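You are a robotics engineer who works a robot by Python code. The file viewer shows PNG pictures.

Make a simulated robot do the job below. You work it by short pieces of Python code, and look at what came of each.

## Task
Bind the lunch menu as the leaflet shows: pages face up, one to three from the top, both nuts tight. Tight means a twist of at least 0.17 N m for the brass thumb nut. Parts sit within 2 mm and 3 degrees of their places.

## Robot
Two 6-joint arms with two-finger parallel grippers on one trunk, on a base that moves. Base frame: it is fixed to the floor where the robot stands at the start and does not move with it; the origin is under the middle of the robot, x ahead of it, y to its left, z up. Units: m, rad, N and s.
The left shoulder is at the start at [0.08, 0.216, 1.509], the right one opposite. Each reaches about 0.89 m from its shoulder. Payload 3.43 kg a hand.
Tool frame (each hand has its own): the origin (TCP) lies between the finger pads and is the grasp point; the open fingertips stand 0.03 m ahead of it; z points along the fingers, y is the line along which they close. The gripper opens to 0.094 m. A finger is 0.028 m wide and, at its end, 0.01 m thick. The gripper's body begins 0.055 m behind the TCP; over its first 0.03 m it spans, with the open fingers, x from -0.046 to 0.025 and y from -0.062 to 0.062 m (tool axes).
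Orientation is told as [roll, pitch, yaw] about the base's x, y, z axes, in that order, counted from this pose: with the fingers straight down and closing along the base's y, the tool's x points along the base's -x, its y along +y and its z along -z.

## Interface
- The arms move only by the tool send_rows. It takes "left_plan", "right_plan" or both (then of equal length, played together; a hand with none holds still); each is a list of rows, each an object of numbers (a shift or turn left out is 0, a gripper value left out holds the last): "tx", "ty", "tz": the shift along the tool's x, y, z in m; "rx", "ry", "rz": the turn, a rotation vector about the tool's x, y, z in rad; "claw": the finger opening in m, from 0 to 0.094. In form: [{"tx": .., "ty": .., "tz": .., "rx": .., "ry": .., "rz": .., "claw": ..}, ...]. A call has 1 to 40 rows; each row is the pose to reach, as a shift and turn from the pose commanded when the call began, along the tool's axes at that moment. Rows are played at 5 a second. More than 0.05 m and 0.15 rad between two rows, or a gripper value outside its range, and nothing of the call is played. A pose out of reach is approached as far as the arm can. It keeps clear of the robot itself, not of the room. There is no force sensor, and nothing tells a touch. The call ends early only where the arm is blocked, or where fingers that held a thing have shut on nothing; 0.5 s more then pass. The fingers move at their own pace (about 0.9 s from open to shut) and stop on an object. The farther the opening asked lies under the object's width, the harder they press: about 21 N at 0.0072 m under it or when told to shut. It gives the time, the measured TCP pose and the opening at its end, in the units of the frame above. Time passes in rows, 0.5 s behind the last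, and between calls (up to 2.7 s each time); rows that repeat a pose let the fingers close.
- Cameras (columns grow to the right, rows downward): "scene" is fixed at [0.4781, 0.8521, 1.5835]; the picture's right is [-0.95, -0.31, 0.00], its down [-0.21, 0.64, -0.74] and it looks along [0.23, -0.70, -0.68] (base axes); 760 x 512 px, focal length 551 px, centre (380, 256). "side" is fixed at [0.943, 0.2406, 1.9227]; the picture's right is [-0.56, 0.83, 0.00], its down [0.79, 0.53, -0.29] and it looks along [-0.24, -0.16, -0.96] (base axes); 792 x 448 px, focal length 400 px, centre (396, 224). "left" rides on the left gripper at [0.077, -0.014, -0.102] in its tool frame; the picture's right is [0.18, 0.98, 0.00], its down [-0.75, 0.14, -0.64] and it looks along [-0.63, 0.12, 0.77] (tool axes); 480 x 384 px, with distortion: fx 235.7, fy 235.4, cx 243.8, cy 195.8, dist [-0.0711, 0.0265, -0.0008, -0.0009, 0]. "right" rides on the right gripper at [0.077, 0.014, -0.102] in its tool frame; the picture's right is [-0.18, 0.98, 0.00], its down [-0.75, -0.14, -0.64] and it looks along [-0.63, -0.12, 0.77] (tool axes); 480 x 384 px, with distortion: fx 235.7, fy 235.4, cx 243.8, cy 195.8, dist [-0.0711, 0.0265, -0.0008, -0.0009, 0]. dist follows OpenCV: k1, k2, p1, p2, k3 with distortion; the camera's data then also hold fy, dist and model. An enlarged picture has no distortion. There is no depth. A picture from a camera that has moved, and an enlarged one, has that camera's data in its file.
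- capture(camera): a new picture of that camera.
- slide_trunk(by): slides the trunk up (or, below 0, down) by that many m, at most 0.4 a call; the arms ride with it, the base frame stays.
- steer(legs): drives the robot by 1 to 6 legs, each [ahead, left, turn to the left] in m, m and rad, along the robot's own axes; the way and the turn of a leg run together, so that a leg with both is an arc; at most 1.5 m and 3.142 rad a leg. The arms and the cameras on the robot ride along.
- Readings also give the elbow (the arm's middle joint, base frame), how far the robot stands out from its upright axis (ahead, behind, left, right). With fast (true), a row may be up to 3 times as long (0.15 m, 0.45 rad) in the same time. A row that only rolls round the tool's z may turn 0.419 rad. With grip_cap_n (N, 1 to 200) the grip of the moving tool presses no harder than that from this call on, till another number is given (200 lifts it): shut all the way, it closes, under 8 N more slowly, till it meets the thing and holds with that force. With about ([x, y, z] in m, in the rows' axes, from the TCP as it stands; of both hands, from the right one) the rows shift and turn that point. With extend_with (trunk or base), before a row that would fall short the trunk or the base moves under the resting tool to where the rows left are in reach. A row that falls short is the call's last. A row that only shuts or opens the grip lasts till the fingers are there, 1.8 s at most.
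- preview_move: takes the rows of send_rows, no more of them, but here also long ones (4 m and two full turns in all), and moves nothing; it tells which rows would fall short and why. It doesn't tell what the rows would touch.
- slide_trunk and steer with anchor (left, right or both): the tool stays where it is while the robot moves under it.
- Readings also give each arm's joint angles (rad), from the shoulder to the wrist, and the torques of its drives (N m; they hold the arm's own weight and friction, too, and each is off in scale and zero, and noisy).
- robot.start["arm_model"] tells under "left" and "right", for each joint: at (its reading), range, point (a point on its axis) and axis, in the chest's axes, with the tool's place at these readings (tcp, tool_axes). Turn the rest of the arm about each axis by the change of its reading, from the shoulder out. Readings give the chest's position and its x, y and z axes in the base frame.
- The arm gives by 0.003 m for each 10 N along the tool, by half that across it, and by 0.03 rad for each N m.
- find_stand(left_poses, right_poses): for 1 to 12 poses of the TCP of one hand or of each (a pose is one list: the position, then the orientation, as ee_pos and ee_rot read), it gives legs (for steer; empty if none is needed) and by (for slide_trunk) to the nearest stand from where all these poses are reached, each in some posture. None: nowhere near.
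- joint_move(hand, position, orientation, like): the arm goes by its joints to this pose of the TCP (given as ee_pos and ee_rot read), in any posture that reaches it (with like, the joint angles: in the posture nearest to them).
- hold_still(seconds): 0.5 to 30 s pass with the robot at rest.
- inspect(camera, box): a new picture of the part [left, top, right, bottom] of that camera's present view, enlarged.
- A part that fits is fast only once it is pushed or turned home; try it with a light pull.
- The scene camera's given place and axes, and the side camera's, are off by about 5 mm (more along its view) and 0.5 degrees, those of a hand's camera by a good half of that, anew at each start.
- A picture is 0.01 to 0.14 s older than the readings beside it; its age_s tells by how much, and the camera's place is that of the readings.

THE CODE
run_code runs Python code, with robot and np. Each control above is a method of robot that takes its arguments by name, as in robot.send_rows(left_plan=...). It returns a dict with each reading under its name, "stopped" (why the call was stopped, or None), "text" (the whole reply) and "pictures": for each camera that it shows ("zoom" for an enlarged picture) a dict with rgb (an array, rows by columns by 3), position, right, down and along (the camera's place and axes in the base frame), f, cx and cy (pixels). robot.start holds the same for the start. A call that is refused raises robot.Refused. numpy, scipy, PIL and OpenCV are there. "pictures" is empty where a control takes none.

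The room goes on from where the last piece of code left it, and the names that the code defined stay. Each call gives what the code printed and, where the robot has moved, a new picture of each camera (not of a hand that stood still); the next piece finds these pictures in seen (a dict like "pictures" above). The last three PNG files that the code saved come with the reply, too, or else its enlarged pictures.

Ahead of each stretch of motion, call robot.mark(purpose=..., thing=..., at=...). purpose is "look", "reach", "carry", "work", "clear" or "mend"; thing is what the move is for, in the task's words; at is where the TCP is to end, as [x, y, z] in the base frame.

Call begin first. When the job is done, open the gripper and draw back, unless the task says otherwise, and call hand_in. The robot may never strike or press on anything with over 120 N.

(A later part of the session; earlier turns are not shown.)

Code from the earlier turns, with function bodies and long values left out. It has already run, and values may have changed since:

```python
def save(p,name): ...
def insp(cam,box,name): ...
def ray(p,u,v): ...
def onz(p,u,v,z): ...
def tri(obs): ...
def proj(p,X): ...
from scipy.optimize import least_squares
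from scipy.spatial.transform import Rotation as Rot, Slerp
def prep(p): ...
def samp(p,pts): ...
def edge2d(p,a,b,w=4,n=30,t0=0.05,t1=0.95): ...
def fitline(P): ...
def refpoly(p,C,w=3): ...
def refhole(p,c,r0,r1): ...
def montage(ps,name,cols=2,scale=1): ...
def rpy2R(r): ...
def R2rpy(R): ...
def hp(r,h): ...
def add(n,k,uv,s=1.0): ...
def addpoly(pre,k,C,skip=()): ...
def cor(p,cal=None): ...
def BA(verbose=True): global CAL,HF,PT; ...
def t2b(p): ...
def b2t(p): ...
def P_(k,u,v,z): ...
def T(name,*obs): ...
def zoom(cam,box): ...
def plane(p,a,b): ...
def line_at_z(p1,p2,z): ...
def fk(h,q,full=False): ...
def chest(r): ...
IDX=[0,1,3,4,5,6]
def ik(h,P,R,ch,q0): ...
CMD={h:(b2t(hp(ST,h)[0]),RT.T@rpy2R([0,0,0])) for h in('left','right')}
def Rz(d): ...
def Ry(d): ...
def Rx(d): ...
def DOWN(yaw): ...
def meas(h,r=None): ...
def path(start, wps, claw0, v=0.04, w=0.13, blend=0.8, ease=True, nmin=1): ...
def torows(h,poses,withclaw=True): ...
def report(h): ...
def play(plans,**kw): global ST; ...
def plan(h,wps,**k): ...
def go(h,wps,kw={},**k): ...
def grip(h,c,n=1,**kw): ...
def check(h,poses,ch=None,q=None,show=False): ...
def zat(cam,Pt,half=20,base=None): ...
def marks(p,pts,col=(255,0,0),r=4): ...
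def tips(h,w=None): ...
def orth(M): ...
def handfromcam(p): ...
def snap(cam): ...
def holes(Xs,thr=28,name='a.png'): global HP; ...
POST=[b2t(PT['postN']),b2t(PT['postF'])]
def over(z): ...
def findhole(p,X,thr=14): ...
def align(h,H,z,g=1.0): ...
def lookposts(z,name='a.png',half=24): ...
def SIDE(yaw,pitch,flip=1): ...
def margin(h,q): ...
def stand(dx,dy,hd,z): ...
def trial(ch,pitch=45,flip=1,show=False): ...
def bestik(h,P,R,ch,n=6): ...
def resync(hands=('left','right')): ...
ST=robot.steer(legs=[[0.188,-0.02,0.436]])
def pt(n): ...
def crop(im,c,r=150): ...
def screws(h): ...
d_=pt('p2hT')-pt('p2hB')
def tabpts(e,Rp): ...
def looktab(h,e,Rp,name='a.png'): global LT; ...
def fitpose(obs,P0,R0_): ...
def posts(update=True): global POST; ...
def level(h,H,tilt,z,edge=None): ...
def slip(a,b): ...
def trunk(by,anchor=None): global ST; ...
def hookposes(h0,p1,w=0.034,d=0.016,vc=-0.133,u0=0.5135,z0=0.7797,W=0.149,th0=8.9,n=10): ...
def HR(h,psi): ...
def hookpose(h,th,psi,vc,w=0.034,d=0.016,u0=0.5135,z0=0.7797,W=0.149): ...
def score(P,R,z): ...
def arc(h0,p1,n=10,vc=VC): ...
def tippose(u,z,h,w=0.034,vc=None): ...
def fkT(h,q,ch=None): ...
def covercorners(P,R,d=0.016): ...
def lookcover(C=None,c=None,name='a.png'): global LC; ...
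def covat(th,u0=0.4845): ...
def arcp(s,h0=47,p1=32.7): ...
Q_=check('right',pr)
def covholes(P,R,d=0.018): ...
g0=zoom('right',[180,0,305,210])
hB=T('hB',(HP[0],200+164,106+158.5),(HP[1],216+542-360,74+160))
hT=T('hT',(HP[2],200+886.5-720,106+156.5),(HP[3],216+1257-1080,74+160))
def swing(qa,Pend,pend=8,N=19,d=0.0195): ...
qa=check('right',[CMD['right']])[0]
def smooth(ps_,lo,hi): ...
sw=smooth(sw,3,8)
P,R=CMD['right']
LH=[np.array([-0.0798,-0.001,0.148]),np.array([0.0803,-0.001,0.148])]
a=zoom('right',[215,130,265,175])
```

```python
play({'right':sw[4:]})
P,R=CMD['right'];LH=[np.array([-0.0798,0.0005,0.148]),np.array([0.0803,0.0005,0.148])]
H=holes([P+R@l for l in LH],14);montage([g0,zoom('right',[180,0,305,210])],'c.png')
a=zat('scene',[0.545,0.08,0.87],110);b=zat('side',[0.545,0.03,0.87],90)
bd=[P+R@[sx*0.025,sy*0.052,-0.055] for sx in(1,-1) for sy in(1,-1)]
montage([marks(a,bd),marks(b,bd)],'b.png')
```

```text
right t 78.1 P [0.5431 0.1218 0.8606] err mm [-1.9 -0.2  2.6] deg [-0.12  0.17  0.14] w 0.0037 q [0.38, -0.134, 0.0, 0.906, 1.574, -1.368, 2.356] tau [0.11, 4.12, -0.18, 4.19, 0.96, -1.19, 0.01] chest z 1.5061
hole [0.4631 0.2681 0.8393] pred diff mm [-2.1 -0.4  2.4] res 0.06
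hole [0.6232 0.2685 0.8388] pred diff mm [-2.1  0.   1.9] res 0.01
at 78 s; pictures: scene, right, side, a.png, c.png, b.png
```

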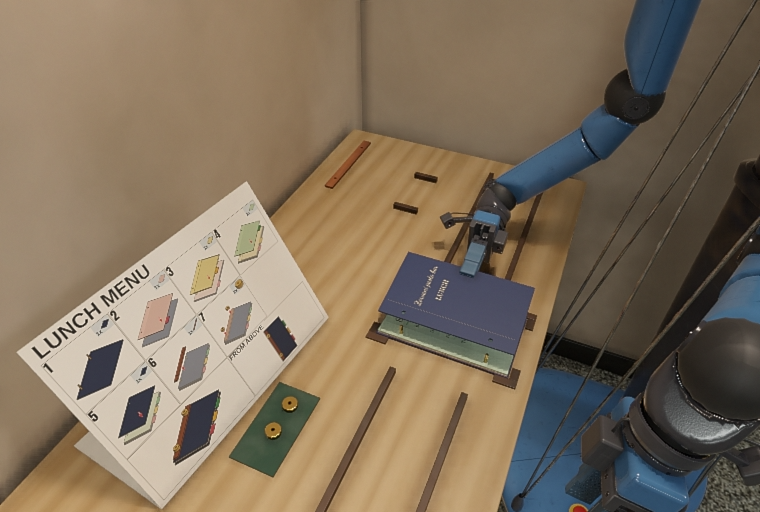

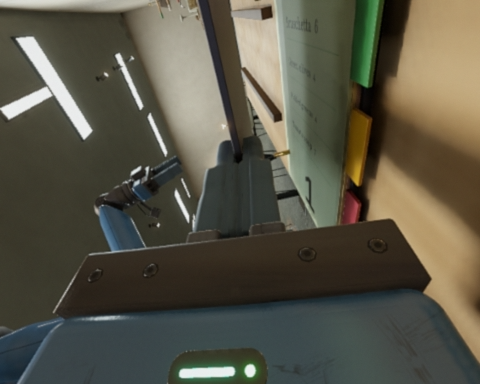

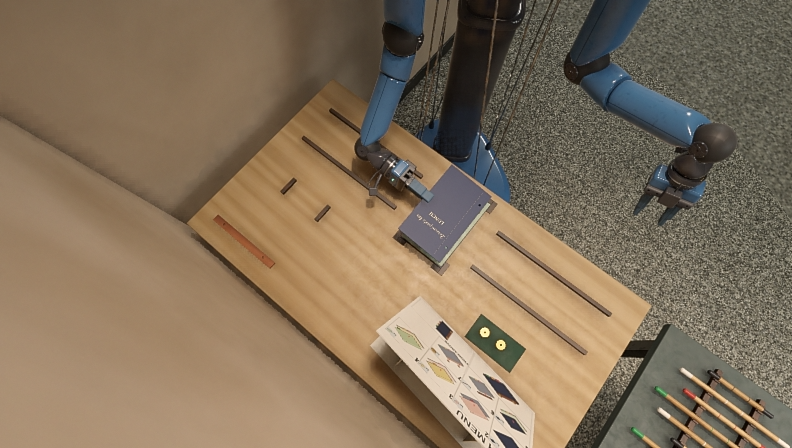

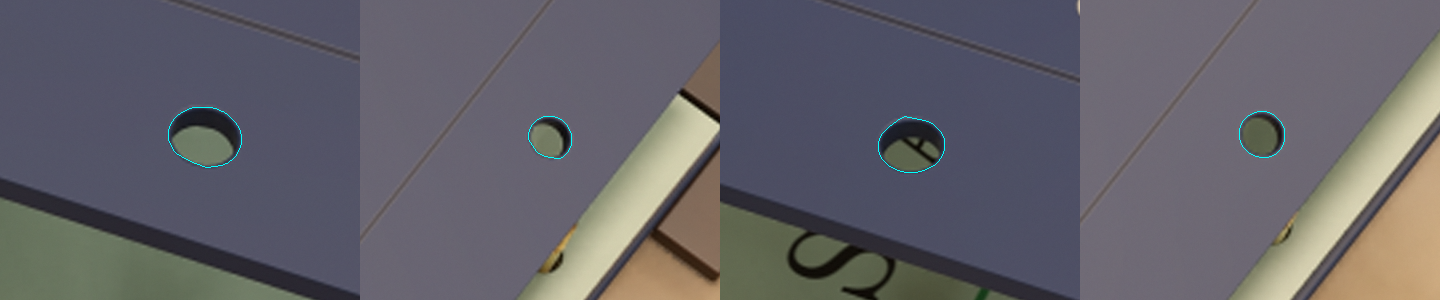

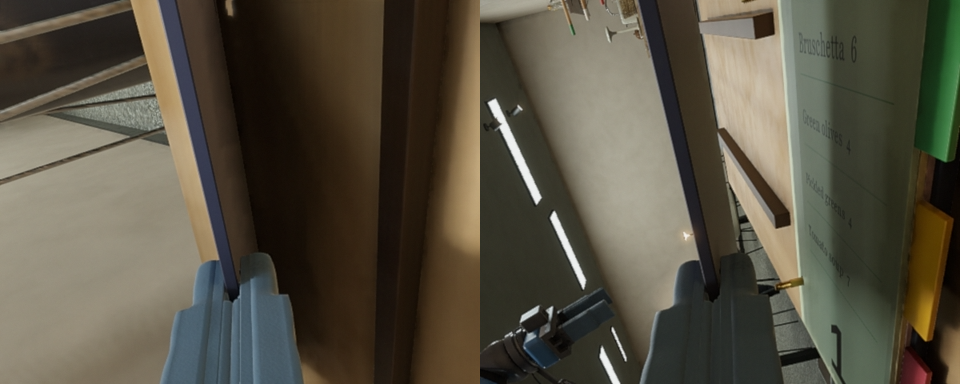

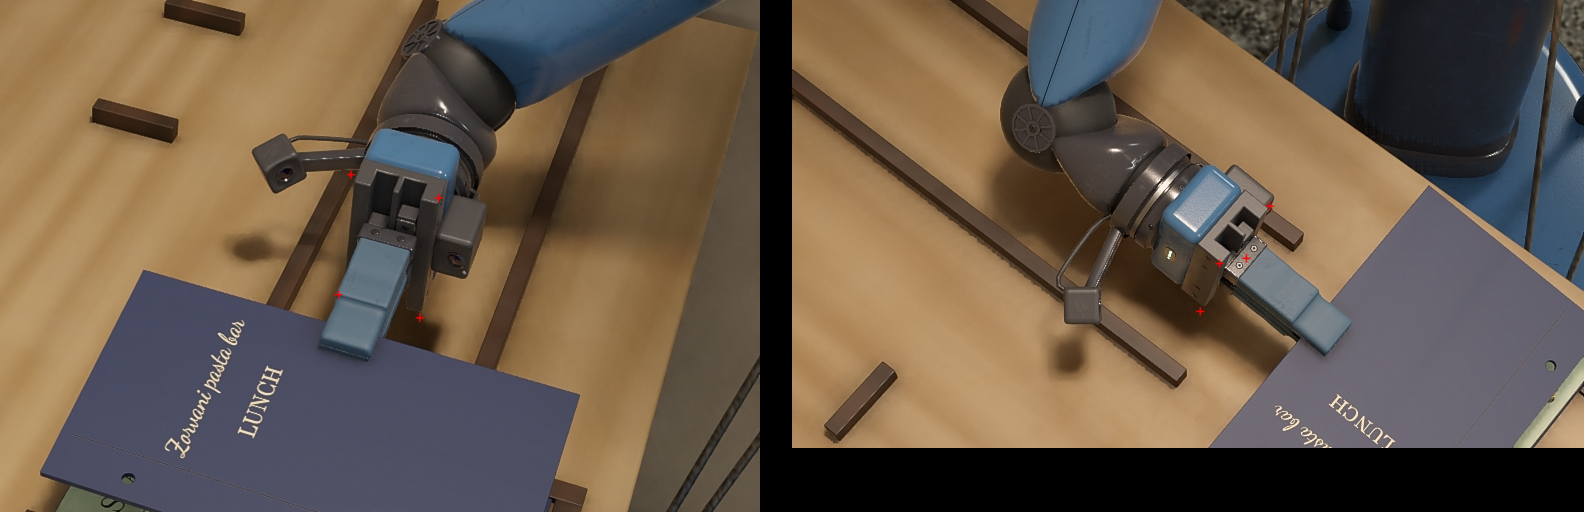

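```python
posts()
def covto(H,z,pitch,g=1.0):
    P,R=CMD['right'];cur=np.degrees(np.arcsin(-R[2,2]));Pn,Rn=level('right',H,pitch-cur,z);m=(H[0]+H[1])/2;e=((POST[0]+POST[1])/2+[0,0.0002,0]-m)
    Pn[1]+=0.0002;Pn[:2]-=(1-g)*e[:2];print('shift',e[:2]*1000,'pitch',np.degrees(np.arcsin(-Rn[2,2])),'body z',(Pn+Rn@[0,0.05,-0.055])[2]);return Pn,Rn
P,R=covto(H,0.8175,5.5);P=P+[0,-0.0003,0]
pr=plan('right',[(P+[0,0,0.006],R,None,0.01),(P,None,None,0.004)]);check('right',pr)
play({'right':pr})
H=holes(over(0.8175),16);covto(H,0.8175,5.5)
```

```text
postN scene 0.68 [0.91 0.58 0.  ]
postN side 0.28 [-2.64  0.58  0.  ]
postF scene 0.8 [0.87 0.48 0.  ]
postF side 0.42 [-3.67  1.22  0.  ]
shift [-0.2096  9.2835] pitch 5.499611988438152 body z 0.7855391425176174
6 rows; max err mm 0.0 qmin [ 0.35 -0.11  0.    0.37  1.59 -1.4   2.04] qmax [ 0.38  0.1   0.    0.85  1.7  -1.37  2.32]
right t 79.7 P [0.5424 0.1314 0.8302] err mm [-1.7  1.1  0.2] deg [-0.39  0.13 -0.15] w 0.0037 q [0.34, 0.054, 0.0, 0.464, 1.691, -1.384, 2.089] tau [-0.42, 5.01, -0.26, 2.93, 0.69, -1.26, 0.06] chest z 1.5061
hole [0.4646 0.2777 0.816 ] pred diff mm [ 1.6  0.1 -1.5] res 0.03
hole [0.6247 0.2764 0.8161] pred diff mm [ 1.9 -0.9 -1.4] res 0.03
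shift [-1.7548  0.5863] pitch 5.499816348297007 body z 0.7869861712036941
at 80 s; pictures: scene, right, side, a.png
```

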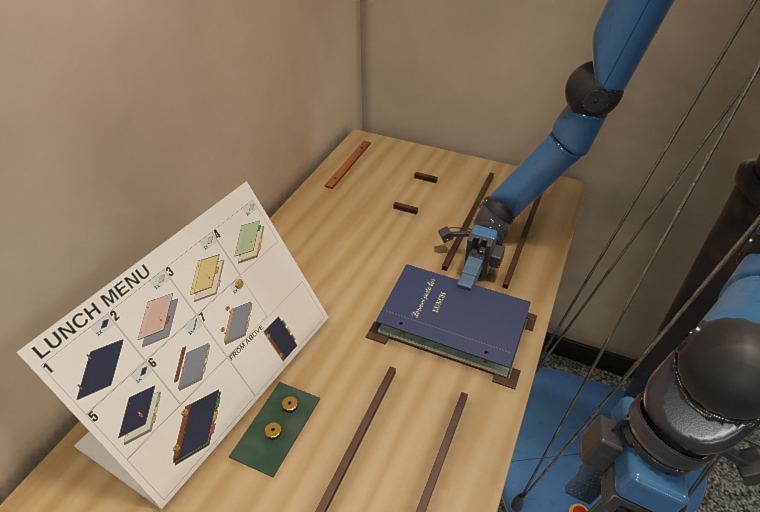

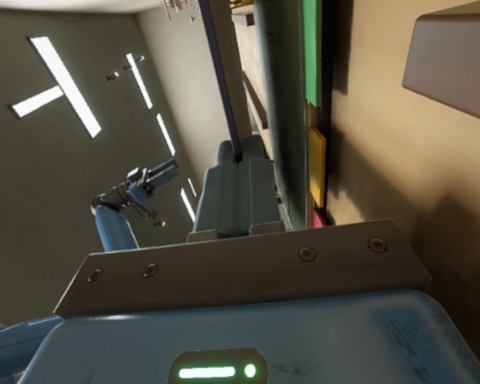

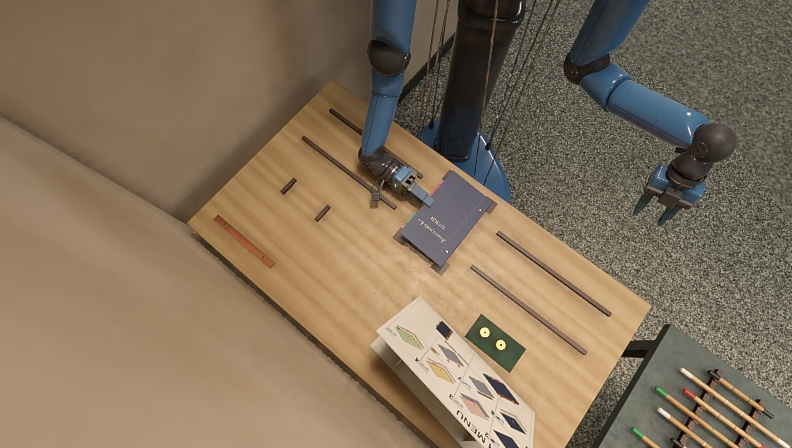

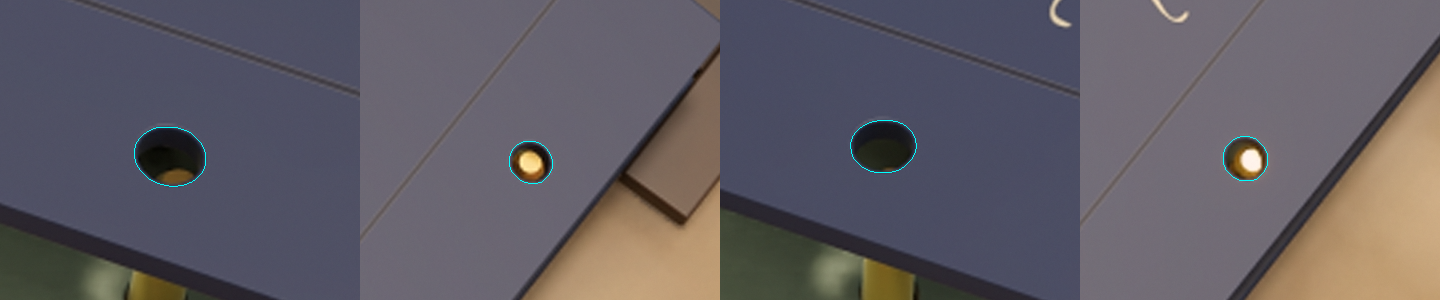

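```python
P,R=align('right',[h-[0,0.0002,0] for h in H],0.8160,0.65)
go('right',[(P,R,None,0.002)],nmin=2)
H=holes(over(0.8160),16);align('right',H,0.816)
```

```text
shift mm [-1.75  0.59 -0.06] yaw 0.38
right t 80.4 P [0.5422 0.1324 0.8312] err mm [-1.4  1.7  1.2] deg [0.12 0.02 0.01] w 0.0037 q [0.339, 0.079, 0.0, 0.412, 1.693, -1.398, 2.056] tau [-0.03, 6.27, -0.29, 2.62, 0.66, -1.41, 0.05] chest z 1.5066
hole [0.4623 0.2777 0.8164] pred diff mm [-0.7  0.2  0.4] res 0.02
hole [0.6226 0.2777 0.8167] pred diff mm [-0.3  0.4  0.7] res 0.13
shift mm [ 0.49 -0.31 -0.57] yaw -0.09
at 80 s; pictures: scene, side, a.png
```

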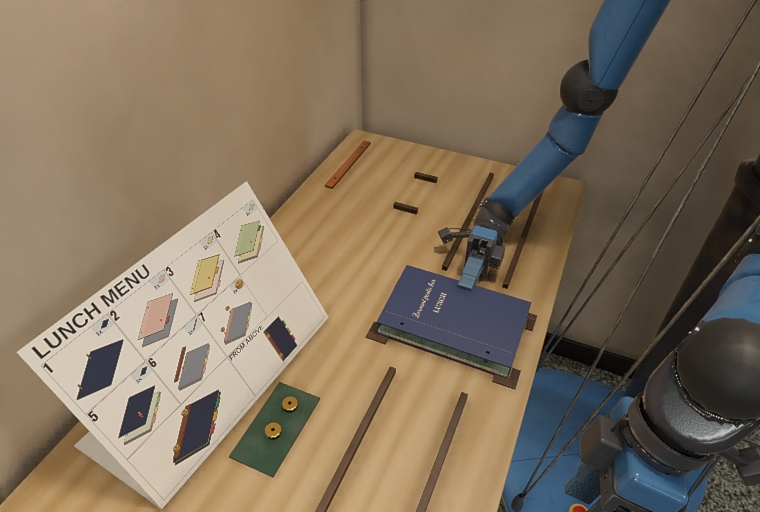

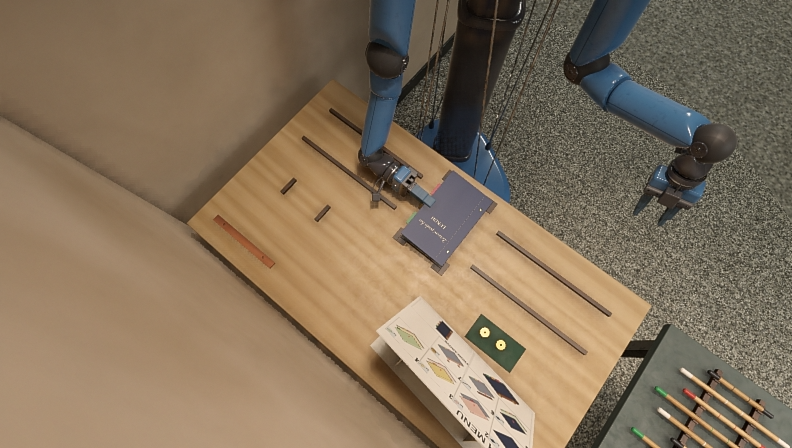

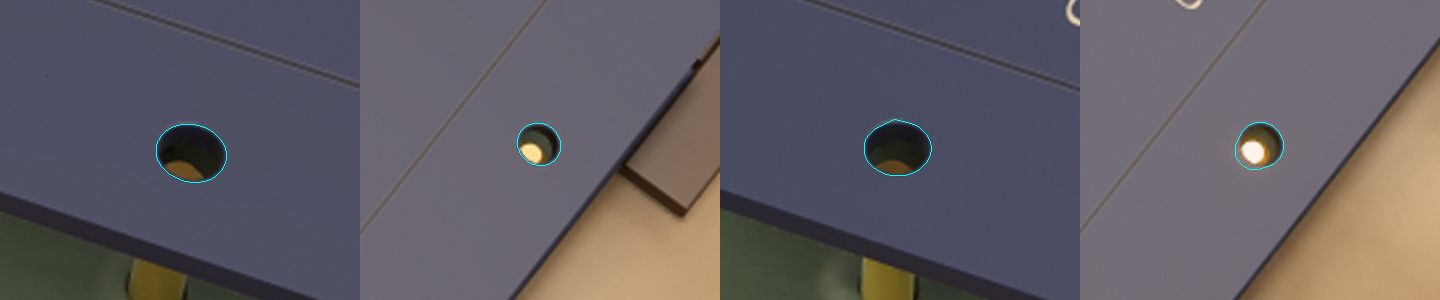

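```python
P,R=CMD['right'];m=(H[0]+H[1])/2
def dip(dz,du=0.0003):
    D=Rx(-1.8*dz/0.009);return m+[du,0,-dz]+D@(P-m),D@R,None
pr=[dip(d) for d in(.001,.0025,.0045,.007,.009)];check('right',pr)
play({'right':pr})
lookposts(0.8075);montage([g0,zoom('right',[180,0,305,210])],'c.png')
```

```text
5 rows; max err mm 0.0 qmin [ 0.34  0.07  0.    0.38  1.67 -1.4   2.04] qmax [ 0.35  0.1   0.    0.43  1.69 -1.37  2.07]
right t 81.9 P [0.5417 0.1313 0.8262] err mm [-2.2  0.2  0.6] deg [-0.14 -0.16  0.06] w 0.0037 q [0.333, 0.052, 0.0, 0.475, 1.674, -1.361, 2.094] tau [-0.26, 5.76, -0.53, 2.63, 0.8, -1.32, 0.01] chest z 1.5066
at 82 s; pictures: scene, right, side, a.png, c.png
```

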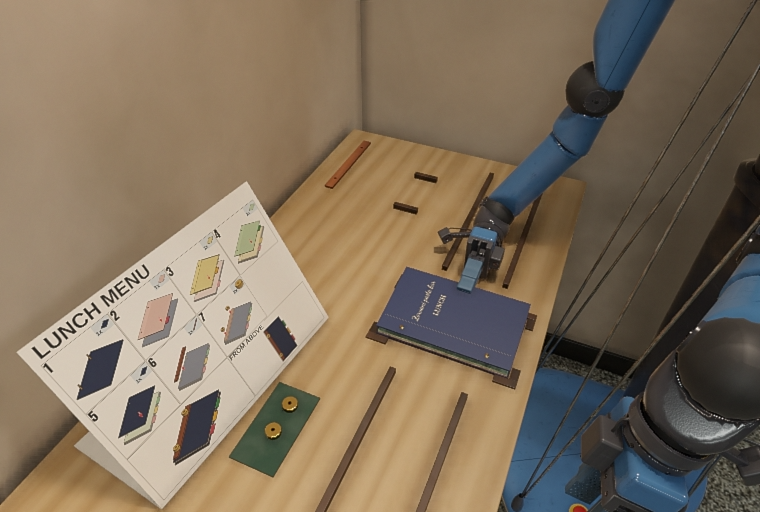

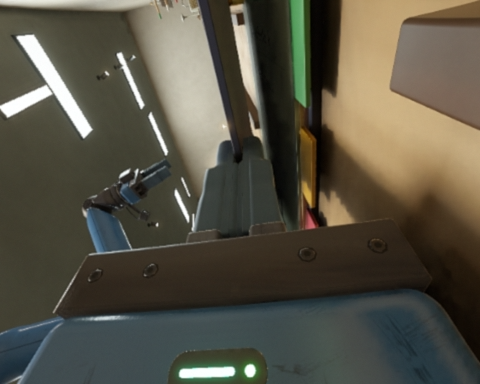

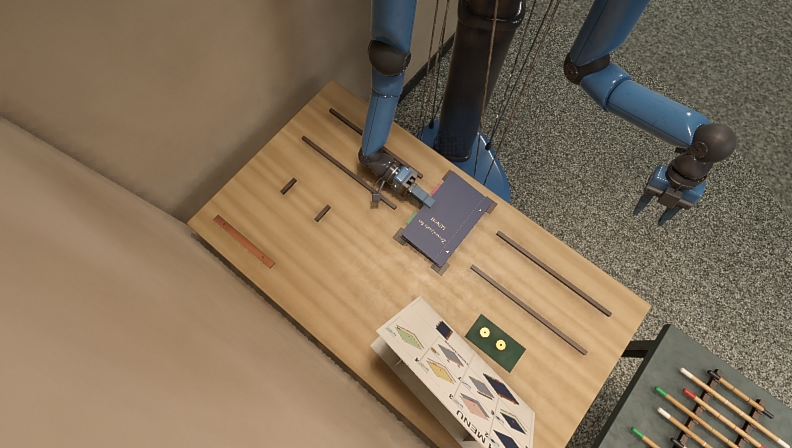

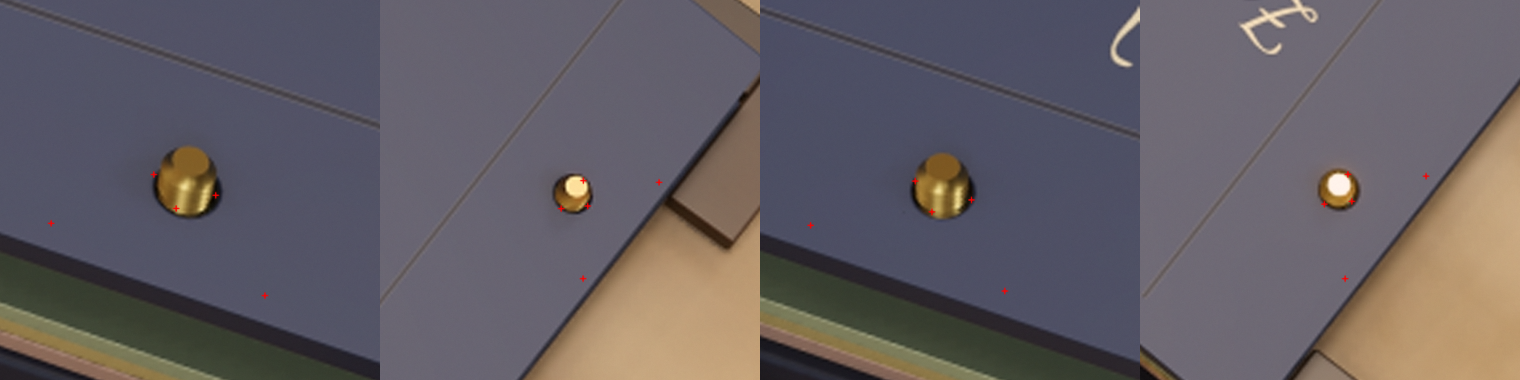

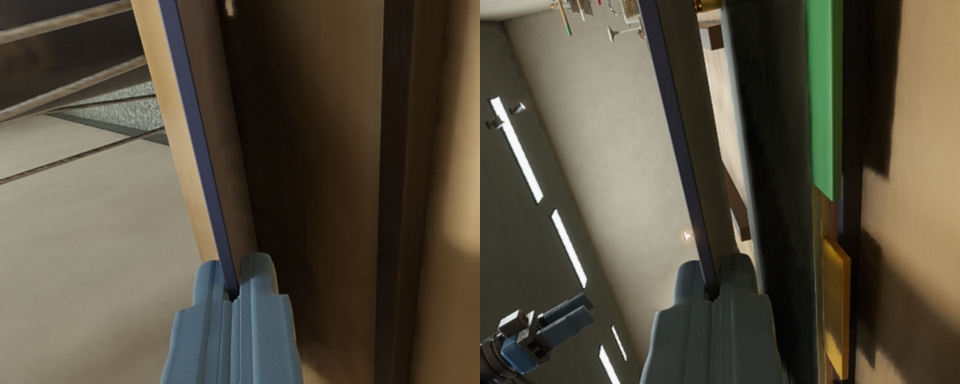

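```python
robot.mark(purpose='clear',thing='front cover',at=list(t2b([0.545,0.095,0.835])))
P,R=CMD['right']
tip=P+R@[0,0.019,0.03]
def rel(dv,dz,dp):
    Rn=Rx(-dp)@R;return tip+[0,dv,dz]-Rn@[0,0.019,0.03],Rn,None
pr=[(P,R,0.038),rel(-0.002,-0.0005,1),rel(-0.006,-0.001,3),rel(-0.011,-0.001,6),rel(-0.016,-0.001,9),rel(-0.021,-0.001,12),rel(-0.028,0.001,16),rel(-0.036,0.006,20)];check('right',pr)
play({'right':pr})
lookposts(0.7936);save(zat('scene',[0.542,0.19,0.79],100),'b.png');posts()
```

```text
8 rows; max err mm 0.0 qmin [ 0.34 -0.25  0.    0.42  1.25 -1.37  2.07] qmax [ 0.38  0.08  0.    1.21  1.67 -1.18  2.63]
right t 84.5 P [0.5421 0.1049 0.8416] err mm [-1.8  0.4  2. ] deg [-0.08  0.11 -0.23] w 0.0385 q [0.361, -0.264, 0.0, 1.227, 1.248, -1.176, 2.641] tau [0.21, 2.83, -0.39, 4.83, 1.0, -0.61, -0.02] chest z 1.5066
postN scene 0.99 [ 0.78 -0.97  0.  ]
postN side 0.97 [ 0.7  -1.08  0.  ]
postF scene 0.97 [ 0.85 -1.04  0.  ]
postF side 0.99 [ 0.73 -1.02  0.  ]
at 85 s; pictures: scene, right, side, a.png, b.png
```

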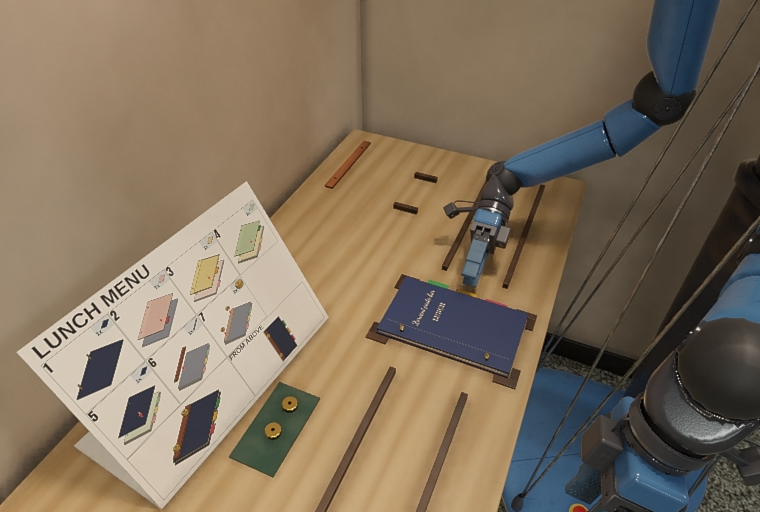

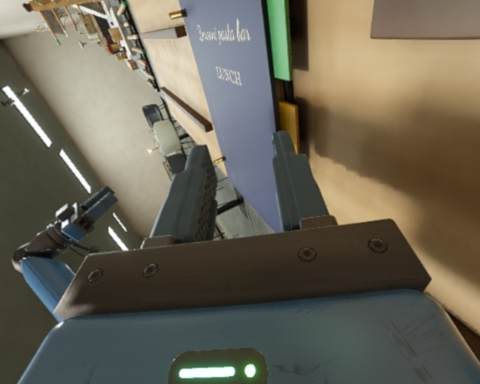

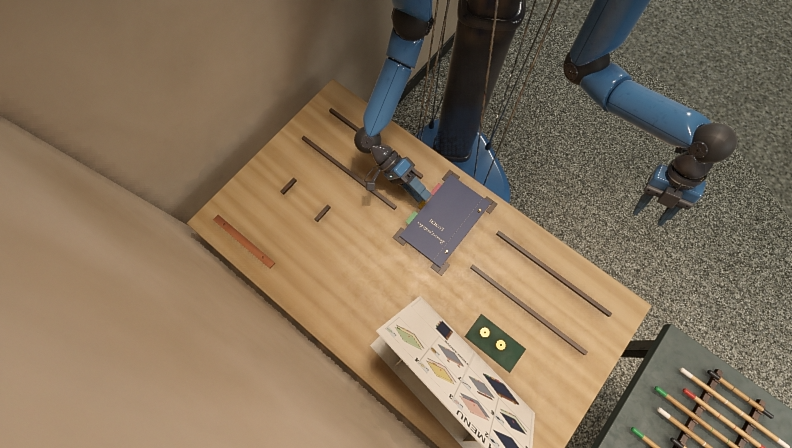

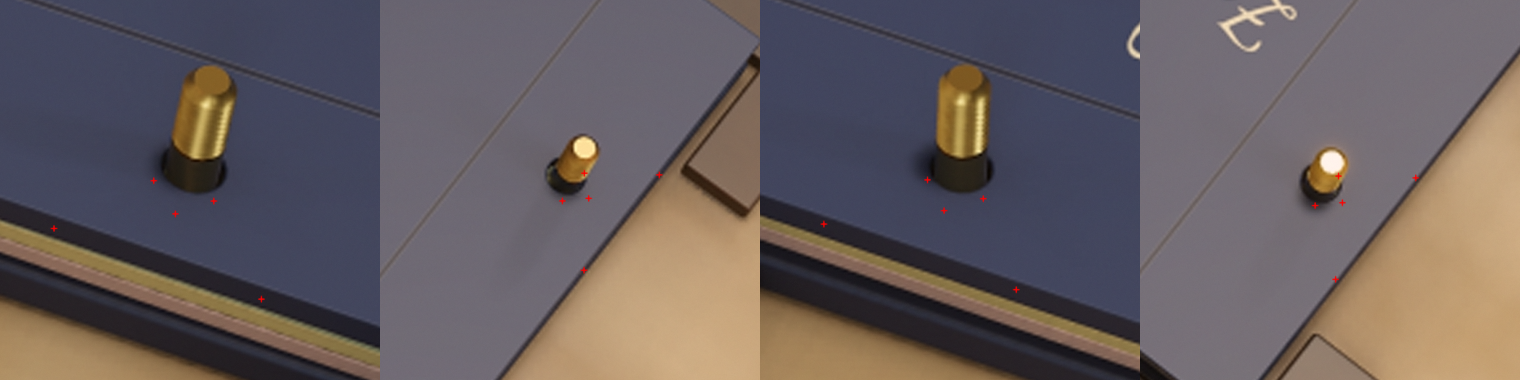

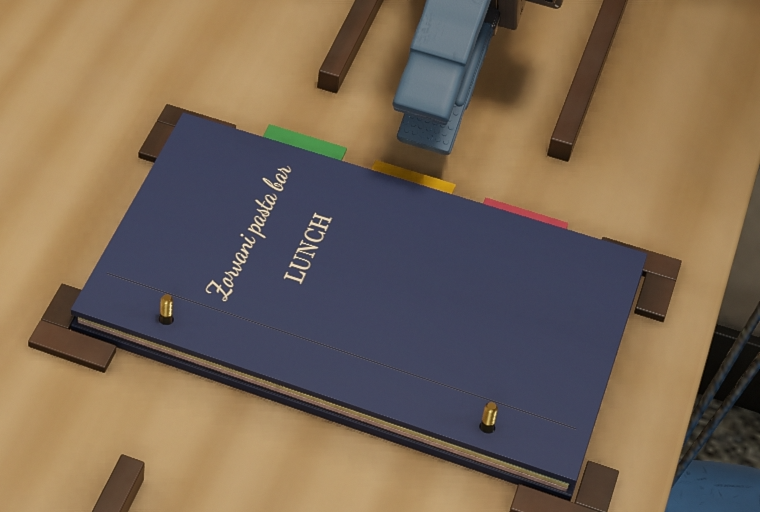

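```python
SH=holes([pt('sh2'),pt('sh1')],22)
p=zat('side',(SH[0]+SH[1])/2,55);save(marks(p,[(SH[0]+SH[1])/2+Rz(0.3)@[a*0.01,b*0.12,0] for a in(1,-1) for b in(1,-1)]),'b.png')
d_=SH[1]-SH[0];ys=np.degrees(np.arctan2(d_[1],d_[0]))-90;GS=np.r_[((SH[0]+SH[1])/2)[:2],0.8105];RGS=DOWN(-90+ys);print(GS,ys)
pr=plan('right',[(CMD['right'][0]+[0.02,-0.03,0.025],Rx(-8)@CMD['right'][1],None),([0.925,-0.19,0.885],Ry(-24)@RGS,0.034)]);Q_=check('right',pr)
pr2=path(pr[-1][:2],[(GS+[0,0,0.03],RGS,None),(GS+[0,0,0.012],None,None,0.012)],0.034)
ch=chest(ST);check('right',[pr[-1]]+pr2+[(GS,RGS)],(ch[0]+[0,0,-0.216],ch[1]),Q_[-1],show=True)
print(np.array([p[0] for p in pr]).round(3))
```

```text
hole [ 0.9678 -0.2889  0.7849] pred diff mm [-0.1 -0.  -0. ] res 0.08
hole [ 0.967  -0.1289  0.785 ] pred diff mm [-0.1 -0.  -0. ] res 0.07
Traceback (most recent call last):
  File "code67", line 3, in <module>
    p=zat('side',(SH[0]+SH[1])/2,55);save(marks(p,[(SH[0]+SH[1])/2+Rz(0.3)@[a*0.01,b*0.12,0] for a in(1,-1) for b in(1,-1)]),'b.png')
                                     ~~~~^^^^^^^^^^^^^^^^^^^^^^^^^^^^^^^^^^^^^^^^^^^^^^^^^^^^^^^^^^^^^^^^^^^^^^^^^^^^^^^^^^^^^^^^^^^^
  File "code1", line 4, in save
    Image.fromarray(p['rgb']).save(name)
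                    ~^^^^^^^
IndexError: only integers, slices (`:`), ellipsis (`...`), numpy.newaxis (`None`) and integer or boolean arrays are valid indices
at 85 s; pictures: a.png
```

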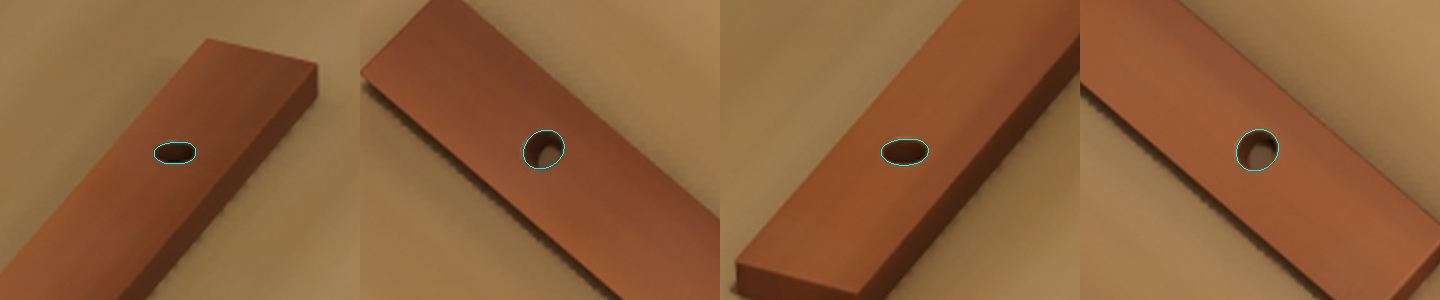

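```python
p=zat('side',(SH[0]+SH[1])/2,55);montage([marks(p,[(SH[0]+SH[1])/2+Rz(0.3)@[a*0.01,b*0.12,0] for a in(1,-1) for b in(1,-1)])],'b.png',1)
d_=SH[1]-SH[0];ys=np.degrees(np.arctan2(d_[1],d_[0]))-90;GS=np.r_[((SH[0]+SH[1])/2)[:2],0.8108];RGS=DOWN(-90+ys);print(GS,ys)
pr=plan('right',[(CMD['right'][0]+[0.02,-0.03,0.025],Rx(-8)@CMD['right'][1],None),([0.925,-0.19,0.895],Ry(-24)@RGS,0.034)]);Q_=check('right',pr)
pr2=path(pr[-1][:2],[(GS+[0,0,0.03],RGS,None),(GS+[0,0,0.012],None,None,0.012)],0.034)
ch=chest(ST);check('right',[pr[-1]]+pr2+[(GS,RGS)],(ch[0]+[0,0,-0.216],ch[1]),Q_[-1],show=True)
```

```text
[ 0.9674 -0.2089  0.8108] 0.28659876039304777
19 rows; max err mm 0.0 qmin [ 0.4  -0.28  0.    0.89  0.09 -1.49  1.35] qmax [ 0.7   0.44  0.    1.45  1.17 -0.92  2.76]
[[ 0.7   0.43  1.59  0.07 -1.61  1.41  0.  ]
 [ 0.7   0.46  1.54  0.06 -1.63  1.41  0.  ]
 [ 0.7   0.52  1.42  0.05 -1.65  1.4   0.  ]
 [ 0.7   0.63  1.2   0.03 -1.66  1.4   0.  ]
 [ 0.7   0.75  0.93  0.01 -1.63  1.4   0.  ]
 [ 0.7   0.84  0.73  0.   -1.57  1.4   0.  ]
 [ 0.7   0.85  0.68  0.   -1.53  1.4   0.  ]
 [ 0.7   0.86  0.66  0.   -1.52  1.4   0.  ]
 [ 0.7   0.87  0.59  0.   -1.46  1.4   0.  ]]
9 rows; max err mm 0.0 qmin [ 0.7   0.43  0.    0.59  0.   -1.66  1.4 ] qmax [ 0.7   0.87  0.    1.59  0.07 -1.46  1.41]
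at 85 s; pictures: b.png
```

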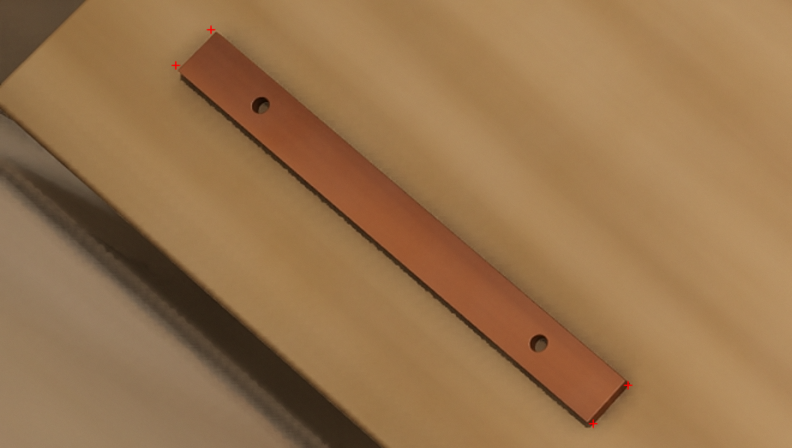

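```python
robot.mark(purpose='reach',thing='binding strip',at=list(t2b(GS)))
play({'right':pr})
trunk(-0.216,'right')
go('right',[(GS+[0,0,0.03],RGS,None),(GS+[0,0,0.013],None,None,0.012)])
def lookstrip():
    m=(SH[0]+SH[1])/2;pts=[m+[a*0.01,b*0.02,0] for a in(1,-1) for b in(1,-1)]+SH
    montage([marks(zat('scene',m+[0,0,.01],45),pts+tips('right')),marks(zoom('right',[130,0,350,220]),pts+tips('right'))],'a.png')
lookstrip()
```

```text
right t 88.9 P [ 0.9233 -0.189   0.8957] err mm [-1.7  1.   0.7] deg [ 0.    0.05 -0.16] w 0.0336 q [0.7, 0.428, 0.0, 0.913, 0.086, -0.929, 1.361] tau [-0.18, 15.81, -0.5, 6.32, 0.17, 0.53, 0.05] chest z 1.5066
trunk None [0.1873, 0.021, 1.2911]
left t 92.5 P [0.3016 0.6012 0.8314] err mm [1.6 1.2 0.7] deg [-0.09  0.28  0.07] w 0.0451 q [0.686, -0.073, 0.0, 2.08, 0.152, -1.731, -1.084] tau [-0.11, 5.53, 0.56, 4.4, 0.13, 0.35, 0.01] chest z 1.2911
right t 92.5 P [ 0.9235 -0.1888  0.8961] err mm [-1.5  1.2  1.1] deg [ 0.    0.05 -0.16] w 0.0336 q [0.698, 0.426, 0.0, 1.606, 0.068, -1.618, 1.417] tau [-0.31, 16.22, -0.38, 6.76, 0.14, 0.41, 0.05] chest z 1.2911
right t 94.1 P [ 0.9654 -0.2084  0.8253] err mm [-2.   0.5  1.5] deg [-0.    0.06 -0.07] w 0.0336 q [0.696, 0.845, 0.0, 0.695, -0.002, -1.541, 1.4] tau [0.02, 20.4, -0.44, 6.63, 0.05, 0.07, -0.02] chest z 1.2914
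at 94 s; pictures: scene, right, left, side, a.png
```

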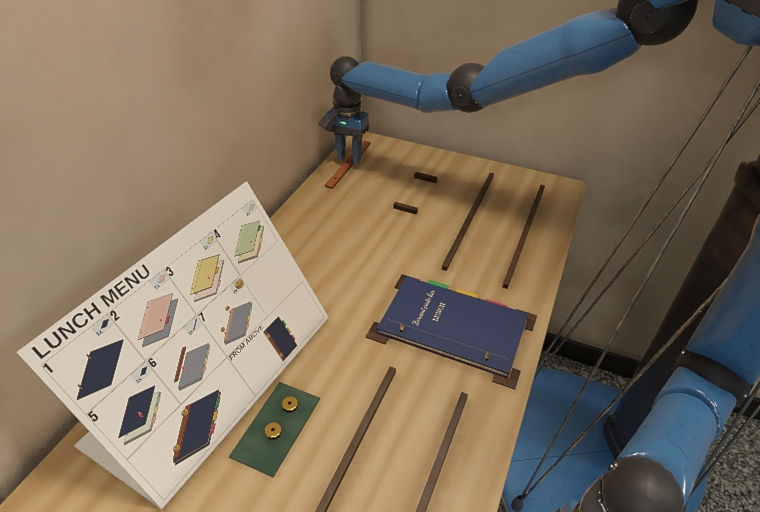

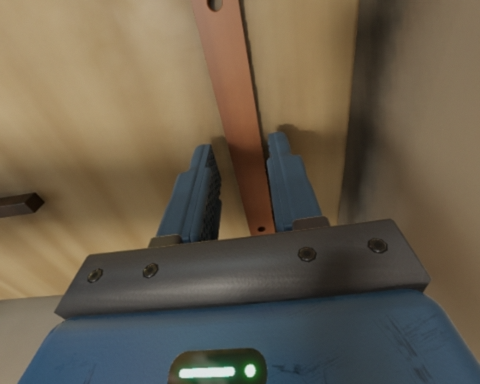

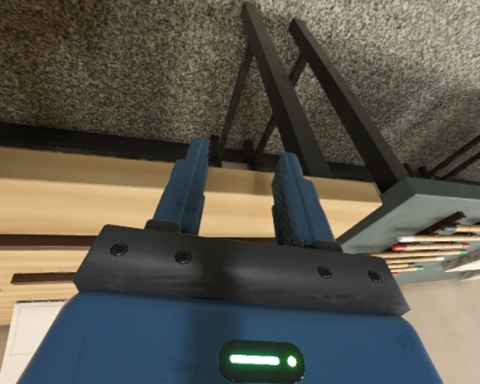

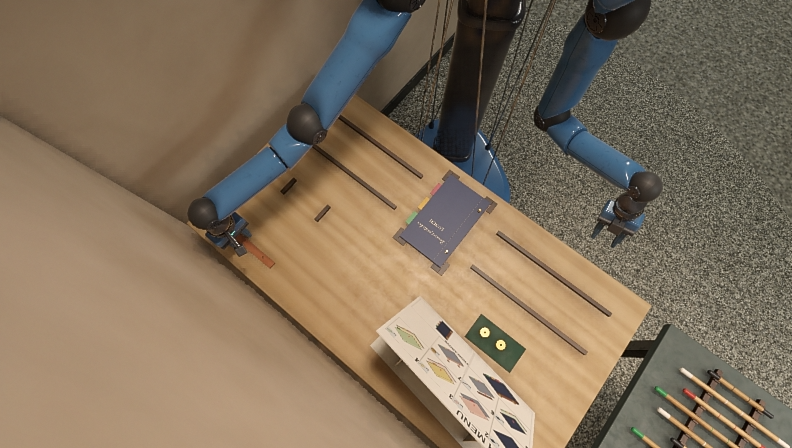

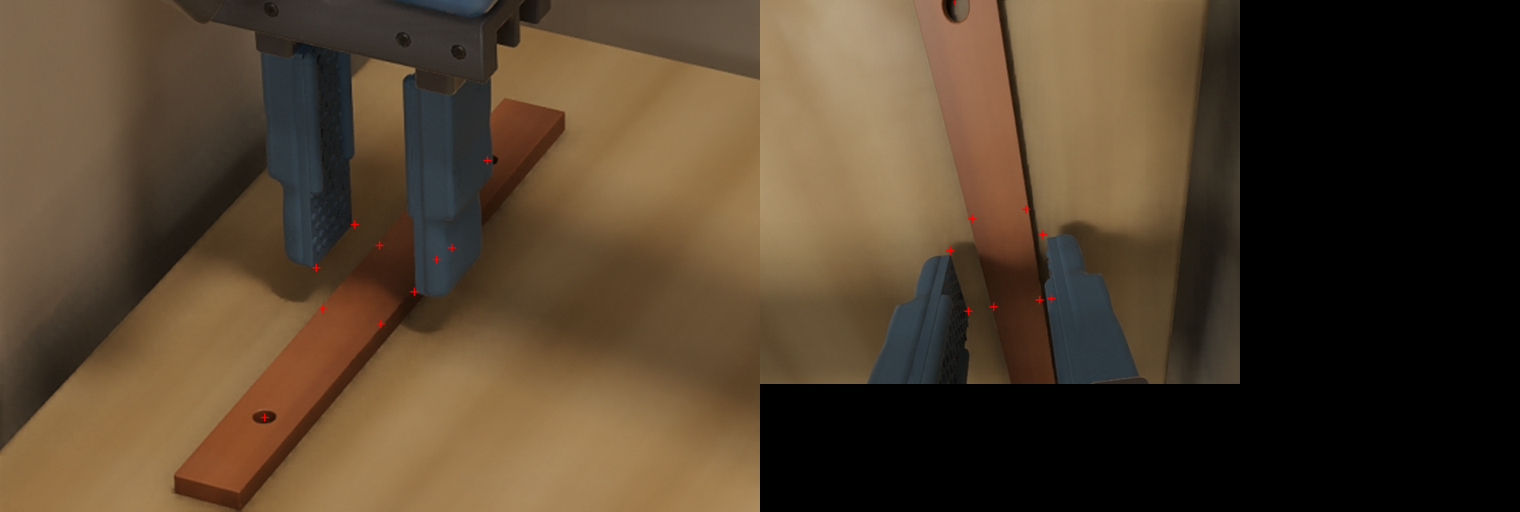

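```python
CMD['right']=(CMD['right'][0]+[-0.0016,0.0005,0.001],CMD['right'][1])
pr=plan('right',[(GS,None,None,0.006)]);play({'right':pr+[(GS,RGS,0.0)]})
assert 0.017<ST['right_gripper_width']<0.022
LS=[RGS.T@(h-GS) for h in (SH[1],SH[0])]
robot.mark(purpose='carry',thing='binding strip',at=list(t2b([0.543,0.2757,0.825])))
g0=zoom('right',[130,0,350,240])
trunk(0.085)
P,R=CMD['right'];montage([g0,zoom('right',[130,0,350,240])],'c.png')
H=[P+R@l for l in LS];Pn,Rn=level('right',H,0,0.8205);print(Pn,np.degrees(R2rpy(Rn)))
pr=plan('right',[(Pn+[0.006,-0.008,0.012],Rn,None,0.04),(Pn+[0,0,0.003],None,None,0.008),(Pn,None,None,0.003)]);check('right',pr)
print(np.array([p[0]+p[1]@[-0.12,0,0.03] for p in pr]).round(3)[8:])
```

```text
right t 96.0 P [ 0.9682 -0.2076  0.8118] err mm [0.8 1.3 1. ] deg [-0.    0.06 -0.07] w 0.0211 q [0.695, 0.873, 0.0, 0.595, -0.002, -1.468, 1.401] tau [-0.37, 20.83, -0.43, 6.58, 0.1, -0.08, 0.01] chest z 1.2914
trunk None [0.1886, 0.0199, 1.3757]
left t 97.6 P [0.3013 0.5994 0.9169] err mm [ 1.3 -0.6  1.9] deg [-0.2   0.27  0.04] w 0.0451 q [0.688, -0.077, 0.0, 2.08, 0.152, -1.731, -1.084] tau [0.27, 6.28, 0.56, 4.72, 0.12, 0.12, 0.02] chest z 1.3757
right t 97.6 P [ 0.9684 -0.2084  0.8956] err mm [1.1 0.4 0.5] deg [-0.06  0.06 -0.07] w 0.0211 q [0.695, 0.874, 0.0, 0.593, -0.002, -1.468, 1.401] tau [-0.28, 21.19, -0.29, 6.46, 0.06, -0.12, 0.02] chest z 1.3757
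[0.5428 0.2757 0.8464] [ 0.     -0.0255  0.051 ]
21 rows; max err mm 0.0 qmin [-0.6   0.1   0.    0.72 -0.   -1.86  1.11] qmax [ 0.68  0.8   0.    1.76  0.   -1.52  1.38]
[[ 0.845 -0.06   0.847]
 [ 0.828 -0.022  0.845]
 [ 0.809  0.016  0.843]
 [ 0.789  0.055  0.84 ]
 [ 0.768  0.095  0.838]
 [ 0.747  0.135  0.836]
 [ 0.724  0.176  0.834]
 [ 0.7    0.216  0.831]
 [ 0.678  0.253  0.829]
 [ 0.666  0.271  0.824]
 [ 0.664  0.275  0.82 ]
 [ 0.663  0.276  0.817]
 [ 0.663  0.276  0.816]]
at 98 s; pictures: scene, right, left, side, c.png
```

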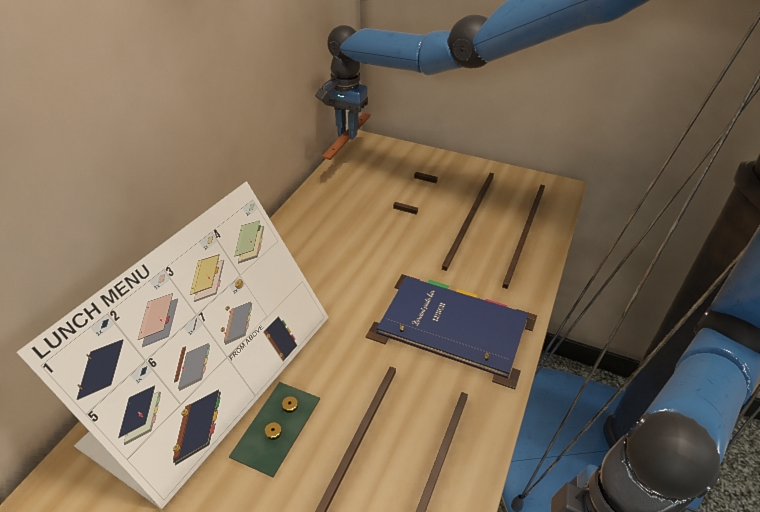

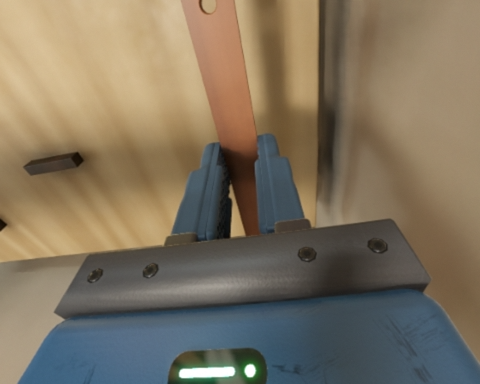

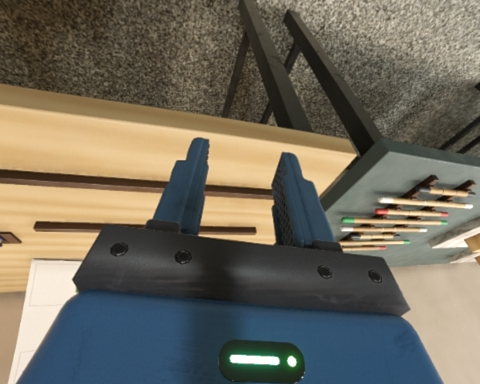

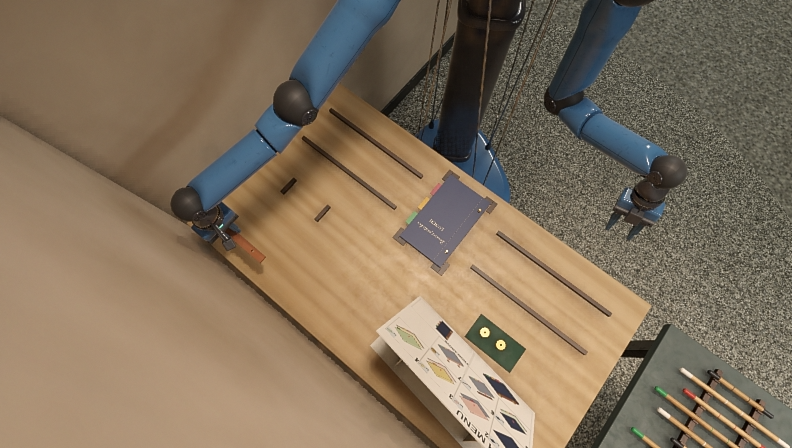

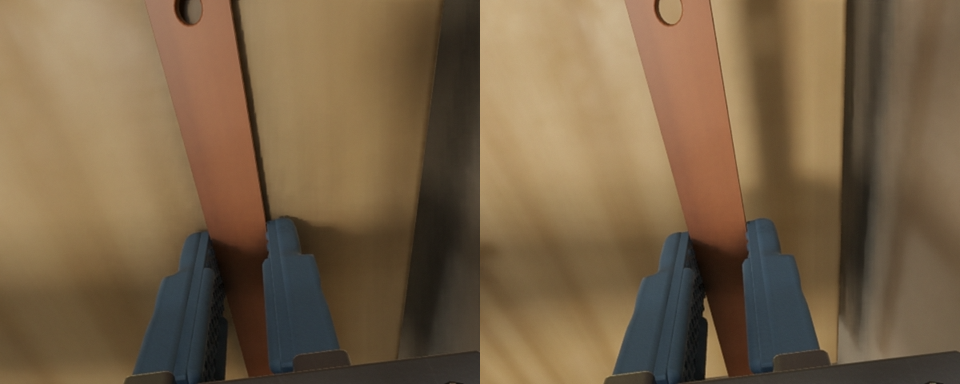

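```python
play({'right':pr})
def stripholes(z):
    X=over(z);F=holes(X,22)[1];q=findhole(HP[0],X[0],22)[0];tilt=(meas('right')[1]@[0.16,0,0])[2]
    N=P_(HP[0],*q,F[2]+tilt);print('near',N,np.round((N-X[0])*1000,1),'len',np.linalg.norm(F-N),'tilt',tilt)
    montage([zoom('right',[185,0,235,30]),zoom('right',[130,0,350,240])],'c.png');return [N,F]
H=stripholes(0.8205);align('right',H,0.8205)
```

```text
right t 102.3 P [0.5421 0.2765 0.848 ] err mm [-0.7  0.8  1.6] deg [-0.11 -0.03 -0.17] w 0.0211 q [-0.604, 0.192, 0.0, 1.58, -0.002, -1.773, 1.133] tau [-0.39, 12.43, -0.49, 6.36, 0.06, 0.03, 0.08] chest z 1.3757
hole not found 1
hole not found 0
Traceback (most recent call last):
  File "code71", line 7, in <module>
    H=stripholes(0.8205);align('right',H,0.8205)
  File "code71", line 5, in stripholes
    N=P_(HP[0],*q,F[2]+tilt);print('near',N,np.round((N-X[0])*1000,1),'len',np.linalg.norm(F-N),'tilt',tilt)
                  ~^^^
TypeError: 'NoneType' object is not subscriptable
at 102 s; pictures: scene, right, side, a.png
```

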